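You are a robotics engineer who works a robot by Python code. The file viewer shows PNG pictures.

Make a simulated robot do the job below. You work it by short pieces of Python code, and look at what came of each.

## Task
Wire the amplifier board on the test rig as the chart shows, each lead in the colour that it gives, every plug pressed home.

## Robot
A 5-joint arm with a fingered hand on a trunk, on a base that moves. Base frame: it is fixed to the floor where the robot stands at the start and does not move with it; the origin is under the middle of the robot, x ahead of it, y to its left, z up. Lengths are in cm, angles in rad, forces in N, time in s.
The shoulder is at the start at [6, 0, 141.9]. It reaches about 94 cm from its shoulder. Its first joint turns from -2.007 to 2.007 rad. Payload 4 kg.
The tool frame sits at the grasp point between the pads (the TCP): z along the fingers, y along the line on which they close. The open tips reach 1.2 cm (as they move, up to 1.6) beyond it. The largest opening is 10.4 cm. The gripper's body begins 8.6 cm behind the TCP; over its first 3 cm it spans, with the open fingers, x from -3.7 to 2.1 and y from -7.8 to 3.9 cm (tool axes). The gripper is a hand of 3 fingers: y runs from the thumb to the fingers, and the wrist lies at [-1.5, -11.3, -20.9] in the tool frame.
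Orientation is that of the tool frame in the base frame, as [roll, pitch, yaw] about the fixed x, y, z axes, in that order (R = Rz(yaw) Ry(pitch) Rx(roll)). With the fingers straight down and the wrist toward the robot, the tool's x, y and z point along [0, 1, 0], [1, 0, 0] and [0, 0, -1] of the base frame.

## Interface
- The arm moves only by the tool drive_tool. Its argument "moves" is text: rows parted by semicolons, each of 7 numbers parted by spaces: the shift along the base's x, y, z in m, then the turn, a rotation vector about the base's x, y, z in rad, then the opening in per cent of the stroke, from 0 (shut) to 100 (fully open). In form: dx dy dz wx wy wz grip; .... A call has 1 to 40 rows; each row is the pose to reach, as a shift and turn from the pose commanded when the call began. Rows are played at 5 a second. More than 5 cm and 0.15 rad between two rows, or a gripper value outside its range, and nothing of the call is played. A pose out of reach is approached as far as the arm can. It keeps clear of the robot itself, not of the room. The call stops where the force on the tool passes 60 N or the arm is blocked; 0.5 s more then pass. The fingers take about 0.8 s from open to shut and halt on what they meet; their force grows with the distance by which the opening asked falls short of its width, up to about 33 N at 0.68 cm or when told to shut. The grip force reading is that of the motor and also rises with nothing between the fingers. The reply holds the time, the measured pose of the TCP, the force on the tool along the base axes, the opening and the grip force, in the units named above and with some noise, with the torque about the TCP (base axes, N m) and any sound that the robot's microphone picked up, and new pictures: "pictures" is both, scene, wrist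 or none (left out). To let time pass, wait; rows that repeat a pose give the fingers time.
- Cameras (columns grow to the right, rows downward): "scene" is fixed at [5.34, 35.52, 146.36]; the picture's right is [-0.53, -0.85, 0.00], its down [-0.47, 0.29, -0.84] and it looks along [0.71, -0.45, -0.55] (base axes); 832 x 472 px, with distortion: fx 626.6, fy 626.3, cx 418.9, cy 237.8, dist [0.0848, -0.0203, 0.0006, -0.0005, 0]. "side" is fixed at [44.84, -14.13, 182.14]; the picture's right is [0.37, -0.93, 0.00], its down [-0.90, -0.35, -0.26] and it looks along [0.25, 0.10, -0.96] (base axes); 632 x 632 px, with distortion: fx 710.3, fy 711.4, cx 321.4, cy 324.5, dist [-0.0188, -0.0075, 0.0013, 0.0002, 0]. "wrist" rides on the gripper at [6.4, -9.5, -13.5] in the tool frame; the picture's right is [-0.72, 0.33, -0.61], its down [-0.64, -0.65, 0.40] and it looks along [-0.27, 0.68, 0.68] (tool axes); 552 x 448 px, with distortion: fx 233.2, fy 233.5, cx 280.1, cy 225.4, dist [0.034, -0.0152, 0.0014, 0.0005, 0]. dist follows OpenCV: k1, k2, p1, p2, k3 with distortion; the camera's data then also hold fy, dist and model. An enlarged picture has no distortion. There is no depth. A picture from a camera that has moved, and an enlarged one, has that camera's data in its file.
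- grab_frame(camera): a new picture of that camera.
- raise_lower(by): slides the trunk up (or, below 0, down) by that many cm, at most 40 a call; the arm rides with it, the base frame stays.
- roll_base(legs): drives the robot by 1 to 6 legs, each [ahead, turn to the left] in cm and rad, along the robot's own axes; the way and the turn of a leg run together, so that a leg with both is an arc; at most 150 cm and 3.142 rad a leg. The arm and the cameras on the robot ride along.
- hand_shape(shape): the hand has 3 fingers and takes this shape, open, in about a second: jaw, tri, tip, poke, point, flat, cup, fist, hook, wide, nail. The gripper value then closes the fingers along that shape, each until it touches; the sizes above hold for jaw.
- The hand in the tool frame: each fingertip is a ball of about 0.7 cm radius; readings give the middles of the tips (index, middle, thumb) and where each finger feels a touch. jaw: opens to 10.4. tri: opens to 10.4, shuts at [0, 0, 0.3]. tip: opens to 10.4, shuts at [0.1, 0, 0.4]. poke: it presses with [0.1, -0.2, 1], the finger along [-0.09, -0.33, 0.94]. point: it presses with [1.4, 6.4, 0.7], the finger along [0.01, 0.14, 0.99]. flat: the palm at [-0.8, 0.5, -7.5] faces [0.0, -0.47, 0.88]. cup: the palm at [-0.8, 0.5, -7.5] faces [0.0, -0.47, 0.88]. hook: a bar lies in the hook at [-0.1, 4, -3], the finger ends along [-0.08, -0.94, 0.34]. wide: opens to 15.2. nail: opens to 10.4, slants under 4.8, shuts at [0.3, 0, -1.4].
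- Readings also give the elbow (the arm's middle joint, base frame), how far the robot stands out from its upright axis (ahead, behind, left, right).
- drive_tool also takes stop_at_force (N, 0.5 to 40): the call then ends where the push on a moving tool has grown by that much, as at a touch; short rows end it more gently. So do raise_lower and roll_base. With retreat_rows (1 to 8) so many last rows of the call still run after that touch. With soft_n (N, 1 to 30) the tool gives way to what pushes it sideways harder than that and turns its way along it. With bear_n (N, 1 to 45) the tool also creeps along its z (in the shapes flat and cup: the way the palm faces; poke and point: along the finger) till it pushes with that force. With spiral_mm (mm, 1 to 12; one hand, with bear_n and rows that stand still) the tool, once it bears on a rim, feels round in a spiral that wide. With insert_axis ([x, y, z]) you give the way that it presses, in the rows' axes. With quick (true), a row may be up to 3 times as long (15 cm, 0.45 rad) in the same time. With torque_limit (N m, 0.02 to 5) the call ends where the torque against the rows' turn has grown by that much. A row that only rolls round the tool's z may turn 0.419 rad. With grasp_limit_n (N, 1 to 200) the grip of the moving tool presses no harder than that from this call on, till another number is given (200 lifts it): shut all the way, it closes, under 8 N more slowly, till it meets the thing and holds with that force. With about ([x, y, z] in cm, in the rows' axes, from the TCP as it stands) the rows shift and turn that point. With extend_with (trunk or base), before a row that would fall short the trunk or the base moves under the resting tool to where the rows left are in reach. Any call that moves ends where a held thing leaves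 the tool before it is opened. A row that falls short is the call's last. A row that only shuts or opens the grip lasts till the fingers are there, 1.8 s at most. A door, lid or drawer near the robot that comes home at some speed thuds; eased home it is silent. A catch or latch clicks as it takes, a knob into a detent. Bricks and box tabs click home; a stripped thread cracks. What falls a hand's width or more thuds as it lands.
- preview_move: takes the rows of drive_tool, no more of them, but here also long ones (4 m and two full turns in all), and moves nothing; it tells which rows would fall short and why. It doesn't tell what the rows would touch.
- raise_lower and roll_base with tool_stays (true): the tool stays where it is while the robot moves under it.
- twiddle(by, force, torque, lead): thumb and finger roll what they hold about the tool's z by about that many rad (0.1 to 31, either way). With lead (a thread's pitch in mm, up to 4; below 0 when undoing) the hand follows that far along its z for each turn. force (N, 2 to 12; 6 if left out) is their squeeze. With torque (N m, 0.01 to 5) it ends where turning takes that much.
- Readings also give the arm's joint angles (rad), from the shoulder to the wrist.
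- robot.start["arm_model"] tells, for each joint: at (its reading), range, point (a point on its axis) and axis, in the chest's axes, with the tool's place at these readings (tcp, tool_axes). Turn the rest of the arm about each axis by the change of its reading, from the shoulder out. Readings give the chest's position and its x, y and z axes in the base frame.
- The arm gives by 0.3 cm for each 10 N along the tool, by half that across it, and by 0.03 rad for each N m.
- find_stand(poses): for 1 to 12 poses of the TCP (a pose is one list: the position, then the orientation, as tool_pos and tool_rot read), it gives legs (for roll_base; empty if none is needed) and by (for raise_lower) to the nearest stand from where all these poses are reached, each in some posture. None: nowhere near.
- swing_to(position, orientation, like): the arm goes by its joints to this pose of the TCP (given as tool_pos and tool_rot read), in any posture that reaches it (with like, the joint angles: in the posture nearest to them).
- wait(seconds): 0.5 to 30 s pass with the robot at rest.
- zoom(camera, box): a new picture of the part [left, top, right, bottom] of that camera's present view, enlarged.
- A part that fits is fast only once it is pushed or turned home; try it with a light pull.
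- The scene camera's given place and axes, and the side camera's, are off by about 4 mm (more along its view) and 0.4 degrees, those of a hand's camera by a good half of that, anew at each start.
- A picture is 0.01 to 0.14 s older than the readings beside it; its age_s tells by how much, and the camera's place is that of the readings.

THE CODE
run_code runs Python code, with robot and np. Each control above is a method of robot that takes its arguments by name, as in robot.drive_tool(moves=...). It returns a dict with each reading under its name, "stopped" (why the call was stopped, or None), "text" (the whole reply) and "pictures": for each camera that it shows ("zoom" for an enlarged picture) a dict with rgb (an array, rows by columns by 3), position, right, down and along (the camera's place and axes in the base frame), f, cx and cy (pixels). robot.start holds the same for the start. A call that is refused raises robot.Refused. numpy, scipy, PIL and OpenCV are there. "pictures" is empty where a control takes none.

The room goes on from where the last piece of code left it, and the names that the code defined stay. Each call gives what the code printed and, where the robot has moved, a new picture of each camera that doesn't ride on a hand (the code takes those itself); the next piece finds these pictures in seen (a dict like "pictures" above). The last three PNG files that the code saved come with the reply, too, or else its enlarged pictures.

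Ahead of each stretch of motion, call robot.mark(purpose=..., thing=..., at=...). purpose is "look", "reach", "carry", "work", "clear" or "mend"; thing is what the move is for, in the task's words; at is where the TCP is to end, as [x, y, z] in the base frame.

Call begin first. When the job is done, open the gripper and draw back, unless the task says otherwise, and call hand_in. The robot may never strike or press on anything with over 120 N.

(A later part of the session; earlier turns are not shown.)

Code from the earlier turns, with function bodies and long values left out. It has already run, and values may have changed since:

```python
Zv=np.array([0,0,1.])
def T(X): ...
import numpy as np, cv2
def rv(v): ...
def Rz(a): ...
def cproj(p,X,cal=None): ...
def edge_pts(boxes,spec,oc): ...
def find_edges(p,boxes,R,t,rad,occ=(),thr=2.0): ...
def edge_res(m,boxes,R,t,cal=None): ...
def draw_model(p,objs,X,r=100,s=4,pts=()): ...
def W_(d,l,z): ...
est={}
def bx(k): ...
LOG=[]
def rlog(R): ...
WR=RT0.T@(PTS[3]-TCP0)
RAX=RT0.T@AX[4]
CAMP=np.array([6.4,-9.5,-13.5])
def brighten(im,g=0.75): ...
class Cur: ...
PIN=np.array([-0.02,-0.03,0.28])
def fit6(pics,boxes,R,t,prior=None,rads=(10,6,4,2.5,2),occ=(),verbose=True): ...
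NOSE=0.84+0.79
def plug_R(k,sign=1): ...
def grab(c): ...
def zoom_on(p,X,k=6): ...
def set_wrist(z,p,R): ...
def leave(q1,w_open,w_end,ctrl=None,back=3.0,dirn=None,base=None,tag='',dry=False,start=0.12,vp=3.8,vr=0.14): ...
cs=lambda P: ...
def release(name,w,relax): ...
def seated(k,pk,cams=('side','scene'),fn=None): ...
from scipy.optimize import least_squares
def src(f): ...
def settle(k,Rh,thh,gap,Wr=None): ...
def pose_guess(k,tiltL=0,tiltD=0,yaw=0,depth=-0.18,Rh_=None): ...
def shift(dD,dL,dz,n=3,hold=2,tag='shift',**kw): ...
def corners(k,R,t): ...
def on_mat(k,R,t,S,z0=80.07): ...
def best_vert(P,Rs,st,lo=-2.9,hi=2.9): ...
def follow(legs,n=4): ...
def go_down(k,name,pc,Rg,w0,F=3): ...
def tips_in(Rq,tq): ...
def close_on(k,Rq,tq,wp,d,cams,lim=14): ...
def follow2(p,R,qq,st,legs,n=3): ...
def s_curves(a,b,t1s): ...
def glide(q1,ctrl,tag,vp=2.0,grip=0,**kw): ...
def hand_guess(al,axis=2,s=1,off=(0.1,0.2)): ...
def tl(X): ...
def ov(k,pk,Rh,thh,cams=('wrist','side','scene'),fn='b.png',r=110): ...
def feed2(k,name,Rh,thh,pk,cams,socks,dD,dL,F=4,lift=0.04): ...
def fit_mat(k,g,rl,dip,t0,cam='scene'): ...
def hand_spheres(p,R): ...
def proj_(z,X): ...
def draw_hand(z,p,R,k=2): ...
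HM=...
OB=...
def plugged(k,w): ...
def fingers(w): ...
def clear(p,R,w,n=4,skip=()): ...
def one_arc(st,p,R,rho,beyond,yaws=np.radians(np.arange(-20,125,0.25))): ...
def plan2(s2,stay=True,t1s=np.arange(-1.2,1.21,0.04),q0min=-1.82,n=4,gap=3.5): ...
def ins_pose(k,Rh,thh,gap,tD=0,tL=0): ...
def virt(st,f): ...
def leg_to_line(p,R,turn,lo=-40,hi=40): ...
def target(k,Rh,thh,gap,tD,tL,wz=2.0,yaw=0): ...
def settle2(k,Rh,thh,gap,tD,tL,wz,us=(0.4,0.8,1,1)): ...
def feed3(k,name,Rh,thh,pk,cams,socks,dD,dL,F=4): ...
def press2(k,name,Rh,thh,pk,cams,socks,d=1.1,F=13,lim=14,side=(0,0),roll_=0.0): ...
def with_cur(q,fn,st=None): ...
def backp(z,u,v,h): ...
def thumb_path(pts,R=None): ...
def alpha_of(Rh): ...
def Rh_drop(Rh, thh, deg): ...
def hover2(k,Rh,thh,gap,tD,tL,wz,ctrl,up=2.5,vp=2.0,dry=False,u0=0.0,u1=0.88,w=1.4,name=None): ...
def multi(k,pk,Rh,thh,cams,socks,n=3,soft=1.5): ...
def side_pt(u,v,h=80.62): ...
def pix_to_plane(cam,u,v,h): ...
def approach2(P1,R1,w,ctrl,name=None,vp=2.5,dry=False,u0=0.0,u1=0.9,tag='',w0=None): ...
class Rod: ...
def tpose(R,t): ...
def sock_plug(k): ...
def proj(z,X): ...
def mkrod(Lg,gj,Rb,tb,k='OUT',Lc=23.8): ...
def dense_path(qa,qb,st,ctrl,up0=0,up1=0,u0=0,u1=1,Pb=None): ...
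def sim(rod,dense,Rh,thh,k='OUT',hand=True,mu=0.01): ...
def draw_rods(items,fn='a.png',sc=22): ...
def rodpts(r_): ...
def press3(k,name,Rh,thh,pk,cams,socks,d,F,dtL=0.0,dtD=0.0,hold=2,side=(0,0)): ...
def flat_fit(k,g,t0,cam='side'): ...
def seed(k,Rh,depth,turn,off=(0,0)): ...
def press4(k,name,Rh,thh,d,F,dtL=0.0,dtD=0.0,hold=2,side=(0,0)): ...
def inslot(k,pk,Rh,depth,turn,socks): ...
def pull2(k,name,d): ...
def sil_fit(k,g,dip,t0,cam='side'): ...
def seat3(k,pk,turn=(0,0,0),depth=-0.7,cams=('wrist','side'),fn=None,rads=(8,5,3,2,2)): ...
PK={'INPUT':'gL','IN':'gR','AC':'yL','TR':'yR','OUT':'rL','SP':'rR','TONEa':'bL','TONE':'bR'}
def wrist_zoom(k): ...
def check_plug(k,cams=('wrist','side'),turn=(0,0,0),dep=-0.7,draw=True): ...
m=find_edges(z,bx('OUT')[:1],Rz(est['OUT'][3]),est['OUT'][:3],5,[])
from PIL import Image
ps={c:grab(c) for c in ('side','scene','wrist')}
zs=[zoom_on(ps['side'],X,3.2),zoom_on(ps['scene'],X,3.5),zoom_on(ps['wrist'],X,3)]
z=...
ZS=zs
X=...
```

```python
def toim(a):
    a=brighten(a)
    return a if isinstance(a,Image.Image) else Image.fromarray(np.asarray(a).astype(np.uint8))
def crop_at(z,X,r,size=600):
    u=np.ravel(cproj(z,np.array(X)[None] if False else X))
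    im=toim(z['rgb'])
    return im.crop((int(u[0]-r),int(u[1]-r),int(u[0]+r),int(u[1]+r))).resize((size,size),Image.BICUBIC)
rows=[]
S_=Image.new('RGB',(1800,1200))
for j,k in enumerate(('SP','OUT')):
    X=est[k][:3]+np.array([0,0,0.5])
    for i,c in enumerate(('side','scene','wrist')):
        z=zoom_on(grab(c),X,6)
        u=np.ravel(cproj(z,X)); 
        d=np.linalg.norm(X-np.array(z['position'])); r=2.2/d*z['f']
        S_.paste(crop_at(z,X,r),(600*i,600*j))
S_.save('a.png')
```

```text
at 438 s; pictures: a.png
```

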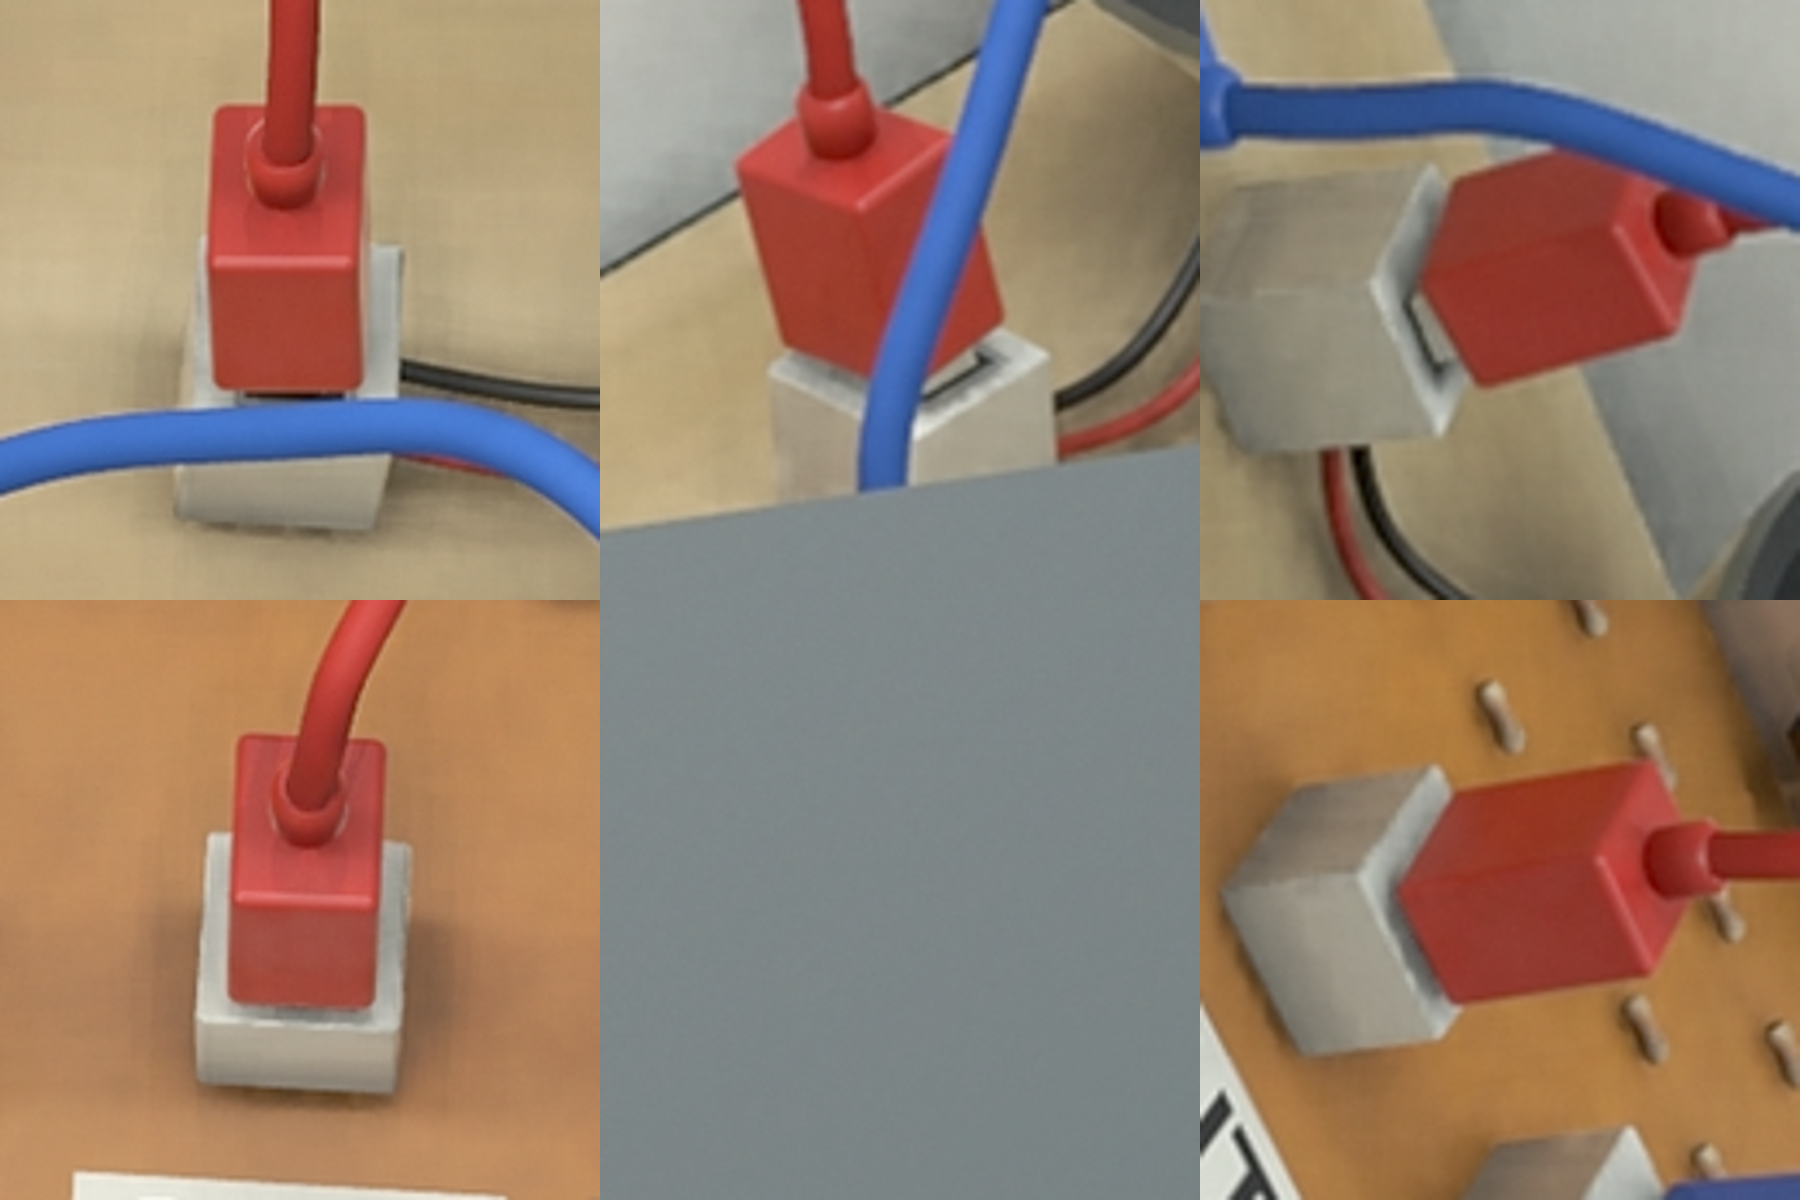

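```python
print(type(LOG),len(LOG))
e=LOG[-1]; print(type(e), (e.keys() if isinstance(e,dict) else [type(x) for x in e]))
print(src(clear)); print(src(leave)); print(src(release))
```

```text
<class 'list'> 143
<class 'tuple'> [<class 'str'>, <class 'dict'>]
clear 
 BMAP0 =>out HM fingers + NULL w call1 + GET_ITER EXTENDED_ARG1 FOR_ITER264 UNPACK_SEQUENCE2 =>c, r T + NULL p, R c @ + call1 =>X OB items + NULL|self call0 GET_ITER FOR_ITER166 UNPACK_SEQUENCE2 =>k, b k, skip CONTAINS_OP0 POP_JUMP_IF_FALSE2 JUMP_BACKWARD12 np array + NULL|self b None None 2 BSLICE3 [] call1 np array + NULL|self b 1 None 2 BSLICE3 [] call1 =>hi, lo np linalg norm + NULL|self np maximum + NULL|self 0 np maximum + NULL|self lo, X - X, hi - call2 call2 call1 r - =>d k, out CONTAINS_OP1 POP_JUMP_IF_TRUE13 d, out k [] 0 [] bool(<) POP_JUMP_IF_TRUE2 JUMP_BACKWARD161 d, c BTUPLE2 out, k => JUMP_BACKWARD168 END_FOR POP_TOP 92.5 X 2 [] 80 - 0.3 * + X 0 [] - 0.958 * r - =>d 'chart' out CONTAINS_OP1 POP_JUMP_IF_TRUE14 d, out 'chart' [] 0 [] bool(<) POP_JUMP_IF_TRUE3 EXTENDED_ARG1 JUMP_BACKWARD258 d, c BTUPLE2 out 'chart' => EXTENDED_ARG1 JUMP_BACKWARD267 END_FOR POP_TOP ' ' join + NULL|self <code object <genexpr> a MAKE_FUNCTION sorted + NULL out items + NULL|self call0 <code object <lambda> at MAKE_FUNCTION ('key',) call_KW2 None n BINARY_SLICE GET_ITER call0 call1 RETURN_VALUE
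None
leave 
 Cur st =>st Cur p Cur R PIN @ + =>P_ fk + NULL q1, st call2 UNPACK_SEQUENCE2 =>p1, R1 p1, R1 PIN @ + =>P1 dirn POP_JUMP_IF_NOT_NONE34 Cur R None None BSLICE2 2 BTUPLE2 [] UNARY_NEGATIVE 0.6 Zv * + JUMP_FORWARD1 dirn =>d d np linalg norm + NULL|self d call1 / =>d P_ d back * + =>A np linspace + NULL|self 0 1 10 call3 None -1 BINARY_SLICE GET_ITER t SWAP2 BLIST0 SWAP2 GET_ITER FOR_ITER14 =>t P_ d back * t * + LIST_APPEND2 JUMP_BACKWARD16 END_FOR POP_TOP SWAP2 =>t bez + NULL A A d 4 * + BLIST0 (0, 0, 1) LIST_EXTEND1 + BLIST2 ctrl POP_JUMP_IF_NOT_NONE2 BLIST0 JUMP_FORWARD10 list + NULL ctrl call1 + P1 BLIST1 + 60 call2 + =>pts np r_ np zeros + NULL|self 9 call1 smooth + NULL np linspace + NULL|self 0 1 60 call3 start 0.3 * - 1 start 0.3 * - / call1 BTUPLE2 [] =>us cart_path + NULL pts Cur q copy + NULL|self call0 q1, st us call5 UNPACK_SEQUENCE2 =>dense =>qs np r_ np full + NULL|self 9 2.5 call2 np linspace + NULL|self 2.5 1 8 call3 np ones + NULL|self 60 call1 BTUPLE3 [] =>ex resample + NULL dense vp, vr ex ('extra',) call_KW4 UNPACK_SEQUENCE2 =>poses =>uu pct + NULL w_open call1 pct + NULL w_end call1 pct + NULL w_open call1 - smooth + NULL uu 0.3 - 0.6 / call1 * + =>grips Cur p Cur R BTUPLE2 BLIST1 2 * poses + =>poses np r_ pct + NULL w_open call1 pct + NULL w_open call1 grips BTUPLE3 [] =>grips dry TO_BOOL POP_JUMP_IF_FALSE110 print + NULL len + NULL poses call1 np array + NULL|self poses GET_ITER p R SWAP3 BLIST0 SWAP2 GET_ITER FOR_ITER17 UNPACK_SEQUENCE2 =>p =>R T + NULL p call1 LIST_APPEND2 JUMP_BACKWARD19 END_FOR POP_TOP SWAP3 =>R =>p call1 None None 4 BSLICE3 [] round + NULL|self 0 call1 tolist + NULL|self call0 call2 POP_TOP poses grips BTUPLE2 RETURN_VALUE run_long + NULL poses grips tag, base call4 RETURN_VALUE SWAP2 POP_TOP SWAP2 =>t RERAISE0 SWAP2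 POP_TOP SWAP3 =>R =>p RERAISE0
None
release 
 robot mark + NULL|self 'clear' name Cur p round + NULL|self 1 call1 tolist + NULL|self call0 ('purpose', 'thing', 'at call_KW3 POP_TOP Cur p Cur R BTUPLE2 =>b drive + NULL b 0 [] 0 0 relax UNARY_NEGATIVE BLIST3 + b 1 [] BTUPLE2 BLIST1 2 * pct + NULL w call1 BLIST1 2 * b 'open' call4 =>r fuse + NULL call0 POP_TOP r RETURN_VALUE
None
at 438 s; pictures: none, as the robot has not moved
```

```python
import re
for i,(tag,r) in enumerate(LOG):
    t=r.get('time',r.get('t',None))
    if i>=112:
        keys=[k for k in r.keys() if 'force' in k or 'sound' in k or 'open' in k]
        print(i,tag,t,{k:(np.round(r[k],1).tolist() if not isinstance(r[k],(str,list,type(None))) else r[k]) for k in keys}, np.round(T(np.array(r['tool_pos'])),2))
print(HM); print(fingers(2.0)); print(OB)
print(LOG[-1][1]['text'])
```

```text
.8} [ 80.89 -28.16  85.17]
124 in TONEa 380.2 {'force': [1.2, 1.3, 1.5], 'gripper_force': 12.6} [ 80.67 -28.06  84.91]
125 press TONEa 381.4 {'force': [-1.4, 1.0, 8.1], 'gripper_force': 14.2} [ 80.76 -28.08  84.55]
126 press TONEa 382.8 {'force': [-3.0, 2.7, 9.8], 'mean force': [-2.46, 2.11, 10.53], 'gripper_force': 13.9} [ 80.75 -28.03  83.94]
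127 pull TONEa 383.9 {'force': [-0.5, -0.3, -5.3], 'mean force': [0.12, 0.39, -5.05], 'gripper_force': 13.9} [ 80.91 -28.09  84.35]
128 open 384.9 {'force': [-0.7, 0.0, 1.1], 'gripper_force': 0.1} [ 80.94 -28.08  84.36]
129 leave TONEa 388.7 {'force': [0.2, 0.1, 0.5], 'gripper_force': 0.1} [ 65.89 -24.91  92.33]
130 to bR 402.2 {'force': [0.1, -0.5, 0.6], 'gripper_force': 0.0} [ 65.31 -25.98  92.23]
131 to bR 405.2 {'force': [0.3, -1.3, 0.3], 'gripper_force': 0.1} [ 62.29 -38.97  83.08]
132 down bR 406.6 {'force': [0.5, 0.4, 0.0], 'gripper_force': 0.0} [ 62.15 -38.84  81.25]
133 close bR 408.4 {'force': [0.5, -1.3, 1.7], 'mean force': [0.2, 0.59, 1.73], 'gripper_force': 13.4} [ 62.3  -39.    81.27]
134 lift bR 411.5 {'force': [0.7, 0.4, 0.1], 'gripper_force': 13.7} [ 66.04 -31.87  89.1 ]
135 to TONE 423.9 {'force': [-0.3, -0.7, -0.2], 'gripper_force': 13.5} [ 66.88 -30.6   89.13]
136 hover TONE 427.1 {'force': [-1.5, 0.1, 0.4], 'gripper_force': 14.4} [ 76.87 -36.13  85.66]
137 settle TONE 428.1 {'force': [-0.7, -0.1, -0.8], 'gripper_force': 13.8} [ 76.85 -36.19  85.25]
138 in TONE 430.2 {'force': [0.5, 0.4, 1.9], 'gripper_force': 14.2} [ 76.79 -36.13  84.88]
139 press TONE 432.4 {'force': [-0.2, 2.1, 11.1], 'mean force': [0.36, 2.79, 11.01], 'gripper_force': 13.7} [ 76.67 -36.11  84.1 ]
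140 pull TONE 433.5 {'force': [1.1, 1.2, -3.9], 'mean force': [1.52, 0.91, -4.06], 'gripper_force': 14.0} [ 76.61 -36.17  84.43]
141 open 434.4 {'force': [0.3, 1.1, 0.1], 'gripper_force': 0.1} [ 76.58 -36.12  84.45]
142 leave TONE 437.5 {'force': [-0.1, 1.3, 1.3], 'gripper_force': 0.2} [ 57.94 -17.87  99.3 ]
[(array([ -1.507, -11.344, -20.925]), 4.4), (array([ -1.507,  -9.539, -18.529]), 3.6), (array([ -1.507,  -8.035, -16.532]), 3.5), (array([ -1.507,  -6.831, -14.935]), 3.4), (array([ -1.507,  -5.928, -13.737]), 3.0), (array([ -1.6,  -4. , -11.8]), 2.4), (array([ -2.1,  -2.2, -11. ]), 1.7), (array([ -0.2,  -2.2, -11. ]), 1.9), (array([-2.1, -0.3, -9.3]), 1.6), (array([ 0.3, -0.3, -9.3]), 1.7), (array([-2.1,  1.5, -7.8]), 1.5), (array([ 0.5,  1.5, -7.8]), 1.5), (array([-1.6,  2.6, -6.4]), 1.1), (array([ 0.7,  2.6, -6.4]), 1.1), (array([ 0.2, -3.9, -8.5]), 1.9), (array([ 0.1, -3.2, -6.5]), 1.6), (array([ 0.1, -2.6, -4.7]), 1.25), (array([  6.616, -10.044, -14.044]), 1.5), (array([  6.994, -10.996, -14.996]), 1.5), (array([-2. ,  2.5, -7.8]), 1.5), (array([ 0.4,  2.5, -7.8]), 1.5), (array([-2. ,  1. , -9.8]), 1.6), (array([ 0.3, -4.4, -6.2]), 1.4), (array([ 0.3, -5.2, -8.5]), 1.9)]
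[(array([0.08, 1.5 , 0.3 ]), 0.68), (array([ 0.05, -1.52,  0.22]), 0.72), (array([ 0.18,  2.  , -0.6 ]), 0.7), (array([ 0.35 ,  2.072, -1.6  ]), 0.85), (array([ 0.4 ,  2.53, -2.45]), 0.75), (array([ 0.45 ,  3.011, -3.3  ]), 0.95), (array([ 0.6  ,  2.892, -4.8  ]), 0.9), (array([ 0.05, -1.77, -0.58]), 0.78), (array([ 0.05, -2.02, -1.38]), 0.93), (array([ 0.05, -2.42, -2.48]), 0.9), (array([ 0.05, -2.92, -3.58]), 1.05), (array([-1.05,  2.7 , -3.  ]), 0.95), (array([-0.95,  1.2 , -3.  ]), 0.8), (array([-0.9, -0.3, -3.2]), 0.9), (array([-0.9, -0.3, -4.8]), 0.75), (array([-1.3,  2.7, -4.8]), 0.9)]
{'mat': (54, 110, -80, 60, 70, 80.07), 'rig': (73.55, 91, -45.5, -0.5, 79, 81.3), 'amp': (77.6, 90, -31, -14.6, 79, 81.6), 'core': (84.4, 87, -7.8, -2.1, 79, 87), 'coil': (83.2, 88.2, -6.6, -3.2, 79, 85.9), 'caps': (86.2, 89.2, -19.3, -15.8, 79, 84.6), 'sink': (88, 90.3, -30, -20, 79, 85), 'speaker': (83, 89.5, -44.5, -37.5, 79, 85), 'pots': (76.2, 78, -43.5, -39.4, 79, 84), 'sINPUT': (np.float64(75.78590641381157), np.float64(77.86003445102662), np.float64(-10.395539517126952), np.float64(-8.321411479911916), 79, 82.93), 'sIN': (np.float64(79.762713979248), np.float64(81.83684201646305), np.float64(-18.176340798219222), np.float64(-16.10221276100419), 79, 82.93), 'sAC': (np.float64(80.05610186916846), np.float64(81.52705284452247), np.float64(-21.664285165621774), np.float64(-20.193334190267752), 79, 82.93), 'sOUT': (np.float64(80.05434725856665), np.float64(81.52529823392067), np.float64(-25.455520954953005), np.float64(-23.984569979598984), 79, 82.93), 'sTONEa': (np.float64(79.75027205897835), np.float64(81.8244000961934), np.float64(-29.54358995369781), np.float64(-27.46946191648278), 79, 82.93), 'sTONE': (np.float64(75.7528830221739), np.float64(77.82701105938895), np.float64(-37.31868383861507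), np.float64(-35.24455580140004), 79, 82.93), 'sTR': (np.float64(85.2549654678619), np.float64(86.72591644321591), np.float64(-12.39912258108694), np.float64(-10.928171605732915), 79, 82.93), 'sSP': (np.float64(85.22264619964295), np.float64(86.69359717499697), np.float64(-34.73912585553181), np.float64(-33.26817488017778), 79, 82.93), 'pINPUT': (np.float64(75.8379704324191), np.float64(77.8079704324191), np.float64(-9.898475498519435), np.float64(-8.818475498519433), 79, 84.72), 'rINPUT': (np.float64(76.5229704324191), np.float64(77.1229704324191), np.float64(-9.658475498519435), np.float64(-9.058475498519433), 79, 85.5), 'pIN': (np.float64(79.81477799785553), np.float64(81.78477799785553), np.float64(-17.679276779611705), np.float64(-16.599276779611706), 79, 84.72), 'rIN': (np.float64(80.49977799785553), np.float64(81.09977799785553), np.float64(-17.439276779611706), np.float64(-16.839276779611705), 79, 85.5), 'pAC': (np.float64(80.10157735684547), np.float64(81.48157735684546), np.float64(-21.468809677944762), np.float64(-20.388809677944764), 79, 84.72), 'rAC': (np.float64(80.49157735684547), np.float64(81.09157735684546), np.float64(-21.228809677944763), np.float64(-20.628809677944762), 79, 85.5), 'pTR': (np.float64(85.3004409555389), np.float64(86.6804409555389), np.float64(-12.203647093409927), np.float64(-11.123647093409929), 79, 84.72), 'rTR': (np.float64(85.6904409555389), np.float64(86.2904409555389), np.float64(-11.963647093409929), np.float64(-11.363647093409927), 79, 85.5), 'pOUT': (np.float64(80.09982274624366), np.float64(81.47982274624366), np.float64(-25.260045467275994), np.float64(-24.180045467275995), 79, 84.72), 'rOUT': (np.float64(80.48982274624366), np.float64(81.08982274624366), np.float64(-25.020045467275995), np.float64(-24.420045467275994), 79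, 85.5), 'pSP': (np.float64(85.26812168731996), np.float64(86.64812168731996), np.float64(-34.543650367854795), np.float64(-33.4636503678548), 79, 84.72), 'rSP': (np.float64(85.65812168731996), np.float64(86.25812168731996), np.float64(-34.30365036785479), np.float64(-33.7036503678548), 79, 85.5), 'pTONEa': (np.float64(79.80233607758588), np.float64(81.77233607758588), np.float64(-29.0465259350903), np.float64(-27.966525935090303), 79, 84.72), 'rTONEa': (np.float64(80.48733607758588), np.float64(81.08733607758587), np.float64(-28.806525935090303), np.float64(-28.2065259350903), 79, 85.5), 'pTONE': (np.float64(75.80494704078143), np.float64(77.77494704078143), np.float64(-36.821619820007555), np.float64(-35.74161982000756), 79, 84.72), 'rTONE': (np.float64(76.48994704078143), np.float64(77.08994704078142), np.float64(-36.58161982000755), np.float64(-35.98161982000756), 79, 85.5)}
t: 437.5
tool_pos: [60.63, 0.63, 99.3]
tool_rot: [3.001, 0.533, 1.854]
force: [-0.1, 1.3, 1.3]
torque: [0.02, 0.0, 0.01]
width: 7.94
gripper_force: 0.2
shape: tip
fingertips: [[0.01, 4.68, 0.39], [-0.85, -0.34, -4.74], [0.04, -4.87, 0.31]]
joint angles: [-1.689, 0.215, 0.0, 2.45, 0.0, -0.442, -0.696]
elbow: [25.6, 8.37, 146.45]
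joints allow a turn about the tool's z of: [0.0, 0.0]
trunk travel left (down, up): [-65.3, 33.7]
robot x, y, heading: [16.59, 15.77, -1.878]
stands out: [28.6, 28.6, 51.7, 32.6]
chest position: [16.67, 16.14, 114.03]
chest axes: [[-0.3011, -0.9536, 0.0], [0.9536, -0.3011, -0.0001], [0.0001, 0.0, 1.0]]
at 438 s; pictures: none, as the robot has not moved
```

```python
for i,(tag,r) in enumerate(LOG):
    if 'SP' in tag or 'OUT' in tag or (i>0 and ('SP' in LOG[i-1][0] or 'OUT' in LOG[i-1][0])):
        snd=[l for l in r['text'].split('\n') if 'sound' in l or 'stop' in l]
        print(i,tag,r.get('t'),r['force'],r.get('mean force'),r.get('width'),r['gripper_force'],np.round(T(np.array(r['tool_pos'])),2),snd)
```

```text
90 orbit to OUT 279.4 [1.5, -0.2, -0.3] None 1.03 6.5 [ 65.   -19.22  84.75] []
91 hover OUT 284.4 [-1.2, -0.2, 0.1] None 0.94 5.6 [ 80.9  -24.21  85.64] []
92 settle OUT 285.7 [-0.1, 0.8, 0.4] None 0.95 6.5 [ 80.83 -24.09  85.41] []
93 settle OUT 287.0 [0.3, -0.7, 1.0] None 0.95 6.5 [ 80.77 -24.25  85.24] []
94 in OUT 289.4 [-1.2, -0.3, 2.0] None 0.88 12.0 [ 80.73 -24.21  84.85] ["stopped in row 7: the force on the tool changed by as much as was asked; the commanded pose now lies on the row's line, as far along as the tool got"]
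95 press OUT 291.2 [0.9, 2.6, 11.9] [0.45, 2.5, 11.61] 0.93 14.3 [ 80.77 -24.23  84.5 ] []
96 ease OUT 292.1 [1.4, 1.5, 1.8] None 0.93 13.9 [ 80.63 -24.36  84.74] []
97 settle OUT 293.3 [0.9, -0.2, 2.9] None 0.85 14.3 [ 80.59 -24.34  84.63] []
98 press OUT 295.0 [0.9, 2.6, 8.4] [0.71, 2.19, 8.58] 0.85 13.7 [ 80.46 -24.12  84.06] []
99 pull OUT 296.1 [1.9, 2.1, -1.6] [2.6, 1.47, -1.04] 0.85 14.2 [ 80.59 -24.25  84.32] []
100 pull OUT 2 296.8 [3.3, 0.2, -3.7] [2.57, 0.9, -3.97] 0.84 14.0 [ 80.6  -24.2   84.35] []
101 open 297.7 [-0.9, 1.1, -0.5] None 2.08 0.0 [ 80.54 -24.22  84.5 ] []
102 leave OUT 301.7 [-1.8, -0.2, 0.7] None 2.15 0.0 [ 67.08 -21.99  92.32] []
103 to rR 315.2 [0.2, 0.1, -0.5] None 2.15 0.1 [ 67.02 -22.83  92.24] []
108 to SP 339.0 [0.4, 0.2, -0.6] None 1.48 13.9 [ 67.37 -27.42  91.13] []
109 hover SP 343.0 [-0.4, 1.3, -1.1] None 1.23 14.2 [ 86.03 -33.66  85.61] []
110 settle SP 344.0 [0.6, -0.4, -0.2] None 1.23 13.9 [ 85.99 -33.81  85.25] []
111 in SP 346.0 [1.7, 0.3, 2.3] None 1.22 14.2 [ 85.94 -33.75  84.86] ["stopped in row 7: the force on the tool changed by as much as was asked; the commanded pose now lies on the row's line, as far along as the tool got"]
112 press SP 347.3 [0.9, 0.9, 6.8] None 1.22 13.5 [ 85.79 -33.89  84.69] []
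113 press SP 348.8 [1.2, 3.2, 9.2] [0.85, 2.42, 10.27] 1.24 14.3 [ 85.85 -33.77  84.19] []
114 pull SP 349.9 [0.1, 1.0, -4.5] [0.89, 0.84, -3.86] 1.15 13.8 [ 85.89 -33.76  84.42] []
115 open 350.8 [0.0, -0.3, -0.3] None 2.24 0.0 [ 85.89 -33.73  84.47] []
116 leave SP 355.9 [-1.0, -0.1, 0.7] None 2.61 0.0 [ 64.52 -18.32  85.35] []
117 orbit to bL 360.3 [0.2, -1.0, -1.2] None 2.61 0.1 [ 58.67 -11.64  85.35] []
at 438 s; pictures: none, as the robot has not moved
```

```python
for i in (98,112,113,114,115,116,126,139):
    t=LOG[i][1]['text'].split('\n')
    print(i,LOG[i][0],[l for l in t if not l.startswith(('t:','tool_pos','force:','torque','gripper_force','shape','elbow','joints allow','trunk','stands','chest'))])
```

```text
98 press OUT ['tool_rot: [2.819, 0.678, 1.647]', 'mean force: [0.71, 2.19, 8.58]', 'width: 0.85', 'fingertips: [[0.23, 1.31, 0.5], [-0.76, -0.29, -5.91], [-0.15, -1.08, 0.2]]', 'touch: [[0.12, 0.91, 0.41], -, [-0.15, -0.53, 0.24]]', 'joint angles: [-1.751, 1.171, 0.0, 1.319, 0.0, -0.463, -0.773]', 'robot x, y, heading: [14.59, 32.62, -2.081]', 'heard: snap']
112 press SP ['tool_rot: [2.944, 0.545, 1.709]', 'width: 1.22', 'fingertips: [[0.13, 1.11, 0.48], [-0.92, -0.31, -5.88], [-0.18, -1.11, 0.28]]', 'touch: [[0.14, 0.72, 0.24], -, [-0.1, -0.56, 0.23]]', 'joint angles: [-1.78, 1.285, 0.0, 0.946, 0.0, -0.056, -0.684]', 'robot x, y, heading: [17.54, 23.78, -2.077]']
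113 press SP ['tool_rot: [2.939, 0.555, 1.709]', 'mean force: [0.85, 2.42, 10.27]', 'width: 1.24', 'fingertips: [[0.14, 1.22, 0.34], [-0.92, -0.31, -5.88], [-0.18, -1.11, 0.28]]', 'touch: [[0.08, 0.78, 0.31], -, [-0.1, -0.59, 0.17]]', 'joint angles: [-1.782, 1.3, 0.0, 0.941, 0.0, -0.07, -0.691]', 'robot x, y, heading: [17.54, 23.78, -2.077]', 'heard: snap']
114 pull SP ['tool_rot: [2.949, 0.551, 1.716]', 'mean force: [0.89, 0.84, -3.86]', 'width: 1.15', 'fingertips: [[0.14, 1.22, 0.34], [-0.92, -0.31, -5.88], [-0.09, -1.14, 0.22]]', 'touch: [[0.05, 0.73, 0.34], -, [-0.01, -0.72, 0.3]]', 'joint angles: [-1.782, 1.288, 0.0, 0.948, 0.0, -0.063, -0.691]', 'robot x, y, heading: [17.54, 23.78, -2.077]']
115 open ['tool_rot: [2.943, 0.553, 1.712]', 'width: 2.24', 'fingertips: [[-0.09, 1.82, 0.44], [-0.92, -0.45, -4.77], [-0.03, -1.84, 0.25]]', 'joint angles: [-1.782, 1.288, 0.0, 0.951, 0.0, -0.068, -0.689]', 'robot x, y, heading: [17.54, 23.78, -2.077]']
116 leave SP ['tool_rot: [3.134, -0.942, 0.381]', 'width: 2.61', 'fingertips: [[0.06, 2.05, 0.43], [-1.01, -0.44, -4.78], [-0.04, -2.13, 0.28]]', 'joint angles: [-1.7, 0.915, 0.0, 2.201, 0.0, -1.061, 1.154]', 'robot x, y, heading: [17.54, 23.78, -2.077]']
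126 press TONEa ['tool_rot: [2.987, 0.631, 1.816]', 'mean force: [-2.46, 2.11, 10.53]', 'width: 1.61', 'fingertips: [[0.0, 1.4, 0.41], [-0.8, -0.17, -5.84], [-0.11, -1.5, 0.22]]', 'touch: [[0.04, 0.95, 0.28], -, [-0.12, -1.07, 0.28]]', 'joint angles: [-1.723, 1.171, 0.0, 1.23, 0.0, -0.232, -0.796]', 'robot x, y, heading: [14.57, 25.99, -2.0]', 'heard: snap']
139 press TONE ['tool_rot: [3.021, 0.584, 1.81]', 'mean force: [0.36, 2.79, 11.01]', 'width: 1.89', 'fingertips: [[0.09, 1.48, 0.29], [-0.9, -0.25, -5.95], [-0.09, -1.42, 0.15]]', 'touch: [[0.01, 1.13, 0.37], -, [-0.19, -0.86, 0.2]]', 'joint angles: [-1.595, 1.063, 0.0, 1.431, 0.0, -0.278, -0.763]', 'robot x, y, heading: [16.59, 15.77, -1.878]', 'heard: snap']
at 438 s; pictures: none, as the robot has not moved
```

```python
import cv2
from scipy import ndimage as ndi
from scipy.optimize import least_squares
from scipy.interpolate import CubicSpline
zs=ZS
def masks(z):
    a=z['rgb'].astype(float); r,g,b=a[...,0],a[...,1],a[...,2]
    red=(r>1.9*g)&(r>1.9*b)&(r>60)
    blue=(b>1.6*r)&(b>1.3*g)&(b>60)
    return red,blue
ims=[]
for z in zs:
    r,b=masks(z)
    im=(z['rgb']*0.4).astype(np.uint8); im[r]=(255,0,0); im[b]=(0,80,255); ims.append(Image.fromarray(im))
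S_=Image.new('RGB',(632+832+552,640))
x=0
for im in ims: S_.paste(im,(x,0)); x+=im.width
S_=S_.resize((1900,int(640*1900/S_.width))); S_.save('a.png')
print(src(cproj))
```

```text
cproj 
 camof + NULL p, cal call2 UNPACK_SEQUENCE2 =>o, R np atleast_2d X call1 o - R @ =>c c None None BSLICE2 0 BTUPLE2 [] c None None BSLICE2 2 BTUPLE2 [] / =>x, c None None BSLICE2 1 BTUPLE2 [] c None None BSLICE2 2 BTUPLE2 [] / =>y p get + NULL|self 'dist' call1 POP_JUMP_IF_NONE100 p 'dist' [] UNPACK_SEQUENCE5 =>k1, k2 =>p1, p2 =>k3, x x * y, y * + =>r2 1 k1, r2 * + k2, r2 2 ** * + k3, r2 3 ** * + =>g x, g * 2 p1 * x * y * + p2, r2 2 x * x * + * + y, g * p1, r2 2 y * y * + * + 2 p2 * x * y * + =>y, x np stack p 'f' [] x * p 'cx' [] + p get + NULL|self 'fy' p 'f' [] call2 y * p 'cy' [] + BLIST2 1 call2 RETURN_VALUE
None
at 438 s; pictures: a.png
```

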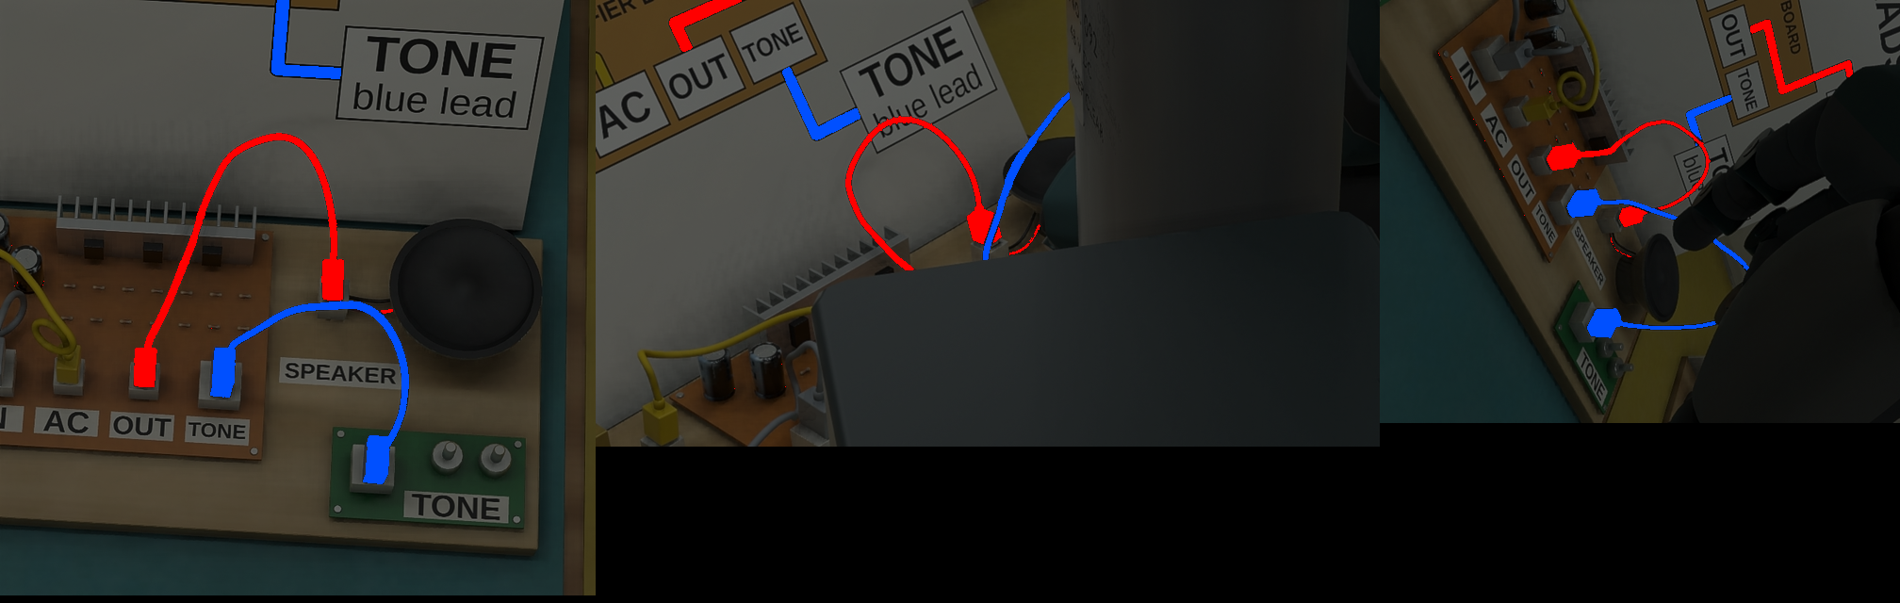

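```python
PTS={'red':[[(232,562),(243,530),(265,490),(290,430),(312,365),(335,300),(360,255),(400,225),(445,216),(480,232),(510,280),(527,340),(531,400),(530,425)],
 [(612,335),(605,295),(585,250),(550,212),(515,194),(485,190),(450,202),(420,237),(403,290),(412,335),(445,375),(480,408),(500,428)],
 [(315,246),(345,245),(370,238),(400,212),(440,195),(480,203),(512,232),(521,265),(510,295),(480,318),(450,331),(420,337)]],
 'blue':[[(358,575),(368,548),(400,525),(450,500),(500,488),(550,484),(590,494),(625,530),(643,580),(644,630),(632,680),(607,720)],
 [(621,410),(630,375),(645,330),(665,275),(690,230),(720,185),(752,152)],
 [(347,321),(385,321),(420,328),(468,345),(535,385),(562,405),(585,428),(535,515),(480,520),(430,520),(380,515)]]}
def snap(mask,pts):
    dt=ndi.distance_transform_edt(mask); out=[]
    for u,v in pts:
        u0,v0=u/1.5,v/1.5
        ys,xs=np.mgrid[int(v0)-4:int(v0)+5,int(u0)-4:int(u0)+5]
        ys=np.clip(ys,0,mask.shape[0]-1); xs=np.clip(xs,0,mask.shape[1]-1)
        w=mask[ys,xs]*np.exp(-((ys-v0)**2+(xs-u0)**2)/30)
        out.append(((w*xs).sum()/w.sum(),(w*ys).sum()/w.sum()) if w.sum()>0 else (u0,v0))
    return np.array(out)
def fit_cable(zs,pts,init,mi):
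    pts=[snap(masks(z)[mi],p) for z,p in zip(zs,pts)]
    init=np.array(init,float); n=len(init)
    def curve(x):
        C=np.vstack([init[0],x.reshape(-1,3),init[-1]])
        return C,CubicSpline(np.linspace(0,1,n),C)(np.linspace(0,1,200))
    def f(x):
        C,Q=curve(x); Qb=np.array([W_(*q) for q in Q]); res=[]
        for z,p in zip(zs,pts):
            uv=cproj(z,Qb); sc=np.linalg.norm(Qb.mean(0)-z['position'])/z['f']
            a=uv[:-1]; d=uv[1:]-a
            for q in p:
                t=np.clip(((q-a)*d).sum(1)/((d*d).sum(1)+1e-9),0,1); e=np.linalg.norm(a+d*t[:,None]-q,axis=1); res.append(e.min()*sc*5)
        sl=np.linalg.norm(np.diff(C,axis=0),axis=1)
        res+=list((sl-sl.mean())*1.0); res+=list(0.15*np.diff(C,2,axis=0).ravel())
        return np.array(res)
    s=least_squares(f,init[1:-1].ravel(),loss='soft_l1')
    C,Q=curve(s.x); print('len',np.linalg.norm(np.diff(Q,axis=0),axis=1).sum().round(1),'res',np.abs(s.fun[:sum(map(len,pts))]/5).max().round(2)); print(C.round(1).tolist())
    return Q
RED=fit_cable(zs,PTS['red'],[(80.8,-24.7,85.2),(81.5,-25,87),(84,-26,88),(87,-27,88.5),(89,-28.5,89.5),(90,-31,90.5),(89,-33,89.5),(87,-33.7,87.5),(86.25,-33.72,85.35)],0)
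BLU=fit_cable(zs,PTS['blue'],[(80.8,-28.5,85.2),(80.8,-29,87.5),(81,-31,90),(81,-33.5,92),(80.5,-36,92.5),(79,-37.5,91.5),(77.5,-37,89.5),(77,-36.5,87.5),(76.8,-36.3,85.2)],1)
```

```text
len 22.9 res 0.36
[[80.8, -24.7, 85.2], [82.9, -25.6, 86.8], [85.6, -26.5, 86.4], [88.3, -27.2, 86.9], [90.4, -28.4, 88.0], [90.6, -30.8, 89.9], [88.8, -32.6, 90.0], [87.0, -33.4, 88.0], [86.2, -33.7, 85.4]]
len 23.7 res 0.25
[[80.8, -28.5, 85.2], [80.7, -29.2, 88.1], [81.0, -31.2, 90.5], [80.6, -33.0, 92.7], [79.4, -35.1, 94.6], [77.4, -36.5, 93.6], [76.6, -36.7, 90.9], [76.5, -36.7, 88.0], [76.8, -36.3, 85.2]]
at 438 s; pictures: none, as the robot has not moved
```

```python
print(RAX,WR,PIN)
Tm=np.array([W_(1,0,0),W_(0,1,0),W_(0,0,1)]).T   # table->base
print(Tm.round(3), W_(0,0,0))
from scipy.spatial.transform import Rotation as Rot
def hand_sph(w):
    L_=HM+fingers(w); return np.array([c for c,r in L_]),np.array([r for c,r in L_])
sR=np.r_[0,np.cumsum(np.linalg.norm(np.diff(RED,axis=0),axis=1))]
def cab_clear(pT,RT,w,detail=False):
    C,r=hand_sph(w); X=pT+C@RT.T
    dr=np.linalg.norm(X[:,None]-RED[None],axis=2)-r[:,None]-0.17
    db=np.linalg.norm(X[:,None]-BLU[None],axis=2)-r[:,None]-0.17
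    # speaker: disc rim centre (86.2,-40.9) r 3.4 top 85
    rho=np.linalg.norm(X[:,:2]-[86.25,-40.95],axis=1); ds=np.hypot(np.maximum(0,rho-3.45),np.maximum(0,X[:,2]-85.1))-r
    dk=np.linalg.norm(np.maximum(0,np.maximum(np.array([88,-30,79])-X,X-np.array([90.3,-20,85]))),axis=1)-r
    dc=(92.5+(X[:,2]-80)*0.3-X[:,0])*0.958-r
    if detail: return dict(red=(dr.min().round(2),C[dr.min(1).argmin()].tolist()),blue=(db.min().round(2),C[db.min(1).argmin()].tolist()),spk=ds.min().round(2),sink=dk.min().round(2),chart=dc.min().round(2))
    return dr.min(),db.min(),ds.min(),dk.min(),dc.min()
PC=np.array([86.1,-33.85,84.15])
def Rhand(gam,pit,yaw):
    R0=np.array([[0,1,0],[1,0,0],[0,0,-1]],float).T
    return Rot.from_euler('z',yaw,degrees=True).as_matrix()@Rot.from_euler('y',pit,degrees=True).as_matrix()@Rot.from_euler('x',-gam,degrees=True).as_matrix()@R0
for gam in (-35,-25,-15,-5,5,15,25,35,45,55):
    best=None
    for pit in (-12,-6,0,6,12):
        for yaw in (-12,-6,0,6,12):
            if np.hypot(pit,yaw)>13.5: continue
            RT=Rhand(gam,pit,yaw); pT=PC-RT@PIN
            c=cab_clear(pT,RT,2.2); s=min(c)
            if best is None or s>best[0]: best=(s,pit,yaw,c,RT,pT)
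    s,pit,yaw,c,RT,pT=best; ax=RT@RAX; wr=pT+RT@WR; h=ax[:2]/np.linalg.norm(ax[:2]); sh=wr[:2]-h*(wr[0]-22)/h[0]
    R0_=Rhand(gam,0,0)
    print(gam,'best',pit,yaw,np.round(c,1),'shoulder',sh.round(0),'rho',np.linalg.norm(wr[:2]-sh).round(0),'| plain',np.round(cab_clear(PC-R0_@PIN,R0_,2.2),1))
```

```text
[-0.     0.602  0.799] [ -1.507 -11.344 -20.925] [-0.02 -0.03  0.28]
[[ 0.952 -0.305  0.   ]
 [ 0.305  0.952  0.   ]
 [ 0.     0.     1.   ]] [0. 0. 0.]
-35 best 6 12 [1.1 4.  0.8 2.8 3.2] shoulder [  22. -125.] rho 95.0 | plain [1.  2.5 0.8 3.1 4.3]
-25 best 6 12 [1.  2.7 1.4 2.8 3.6] shoulder [  22. -103.] rho 81.0 | plain [1.  1.5 1.4 3.1 4.4]
-15 best 12 6 [0.9 1.5 2.  2.9 3.5] shoulder [ 22. -77.] rho 68.0 | plain [0.8 0.2 2.  3.1 4.5]
-5 best 12 -6 [0.5 0.4 2.3 3.1 3.6] shoulder [ 22. -40.] rho 57.0 | plain [ 0.1 -1.1  2.6  2.9  4.5]
5 best 12 -6 [-0.2  0.6  2.8  2.8  3.5] shoulder [ 22. -17.] rho 60.0 | plain [-0.5 -1.6  3.1  2.6  4.4]
15 best 0 -6 [-0.6 -0.6  3.   2.5  4.3] shoulder [22. -4.] rho 59.0 | plain [-0.3 -0.8  3.2  2.3  4.4]
25 best 0 -12 [-0.4 -0.   2.9  2.4  4. ] shoulder [22. 24.] rho 73.0 | plain [-0.5 -0.8  3.2  2.   4.3]
35 best 0 -6 [-0.5 -0.2  3.   1.6  4. ] shoulder [22. 29.] rho 74.0 | plain [-0.1 -0.7  3.2  1.3  4.2]
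45 best -6 -12 [0.1 0.4 2.8 1.4 3.9] shoulder [22. 54.] rho 90.0 | plain [ 0.4 -0.5  3.2  0.7  4.1]
55 best -6 -6 [-0.4 -0.   3.   0.5  3.9] shoulder [22. 50.] rho 85.0 | plain [-0.6 -0.4  3.2  0.1  3.9]
at 438 s; pictures: none, as the robot has not moved
```

```python
a=grab('scene'); b=grab('side')
toim(a['rgb']).resize((1248,708)).save('a.png'); toim(b['rgb']).resize((948,948)).save('b.png')
s0=robot.start['pictures']['scene']; toim(s0['rgb']).resize((1248,708)).save('c.png')
```

```text
at 438 s; pictures: a.png, b.png, c.png
```

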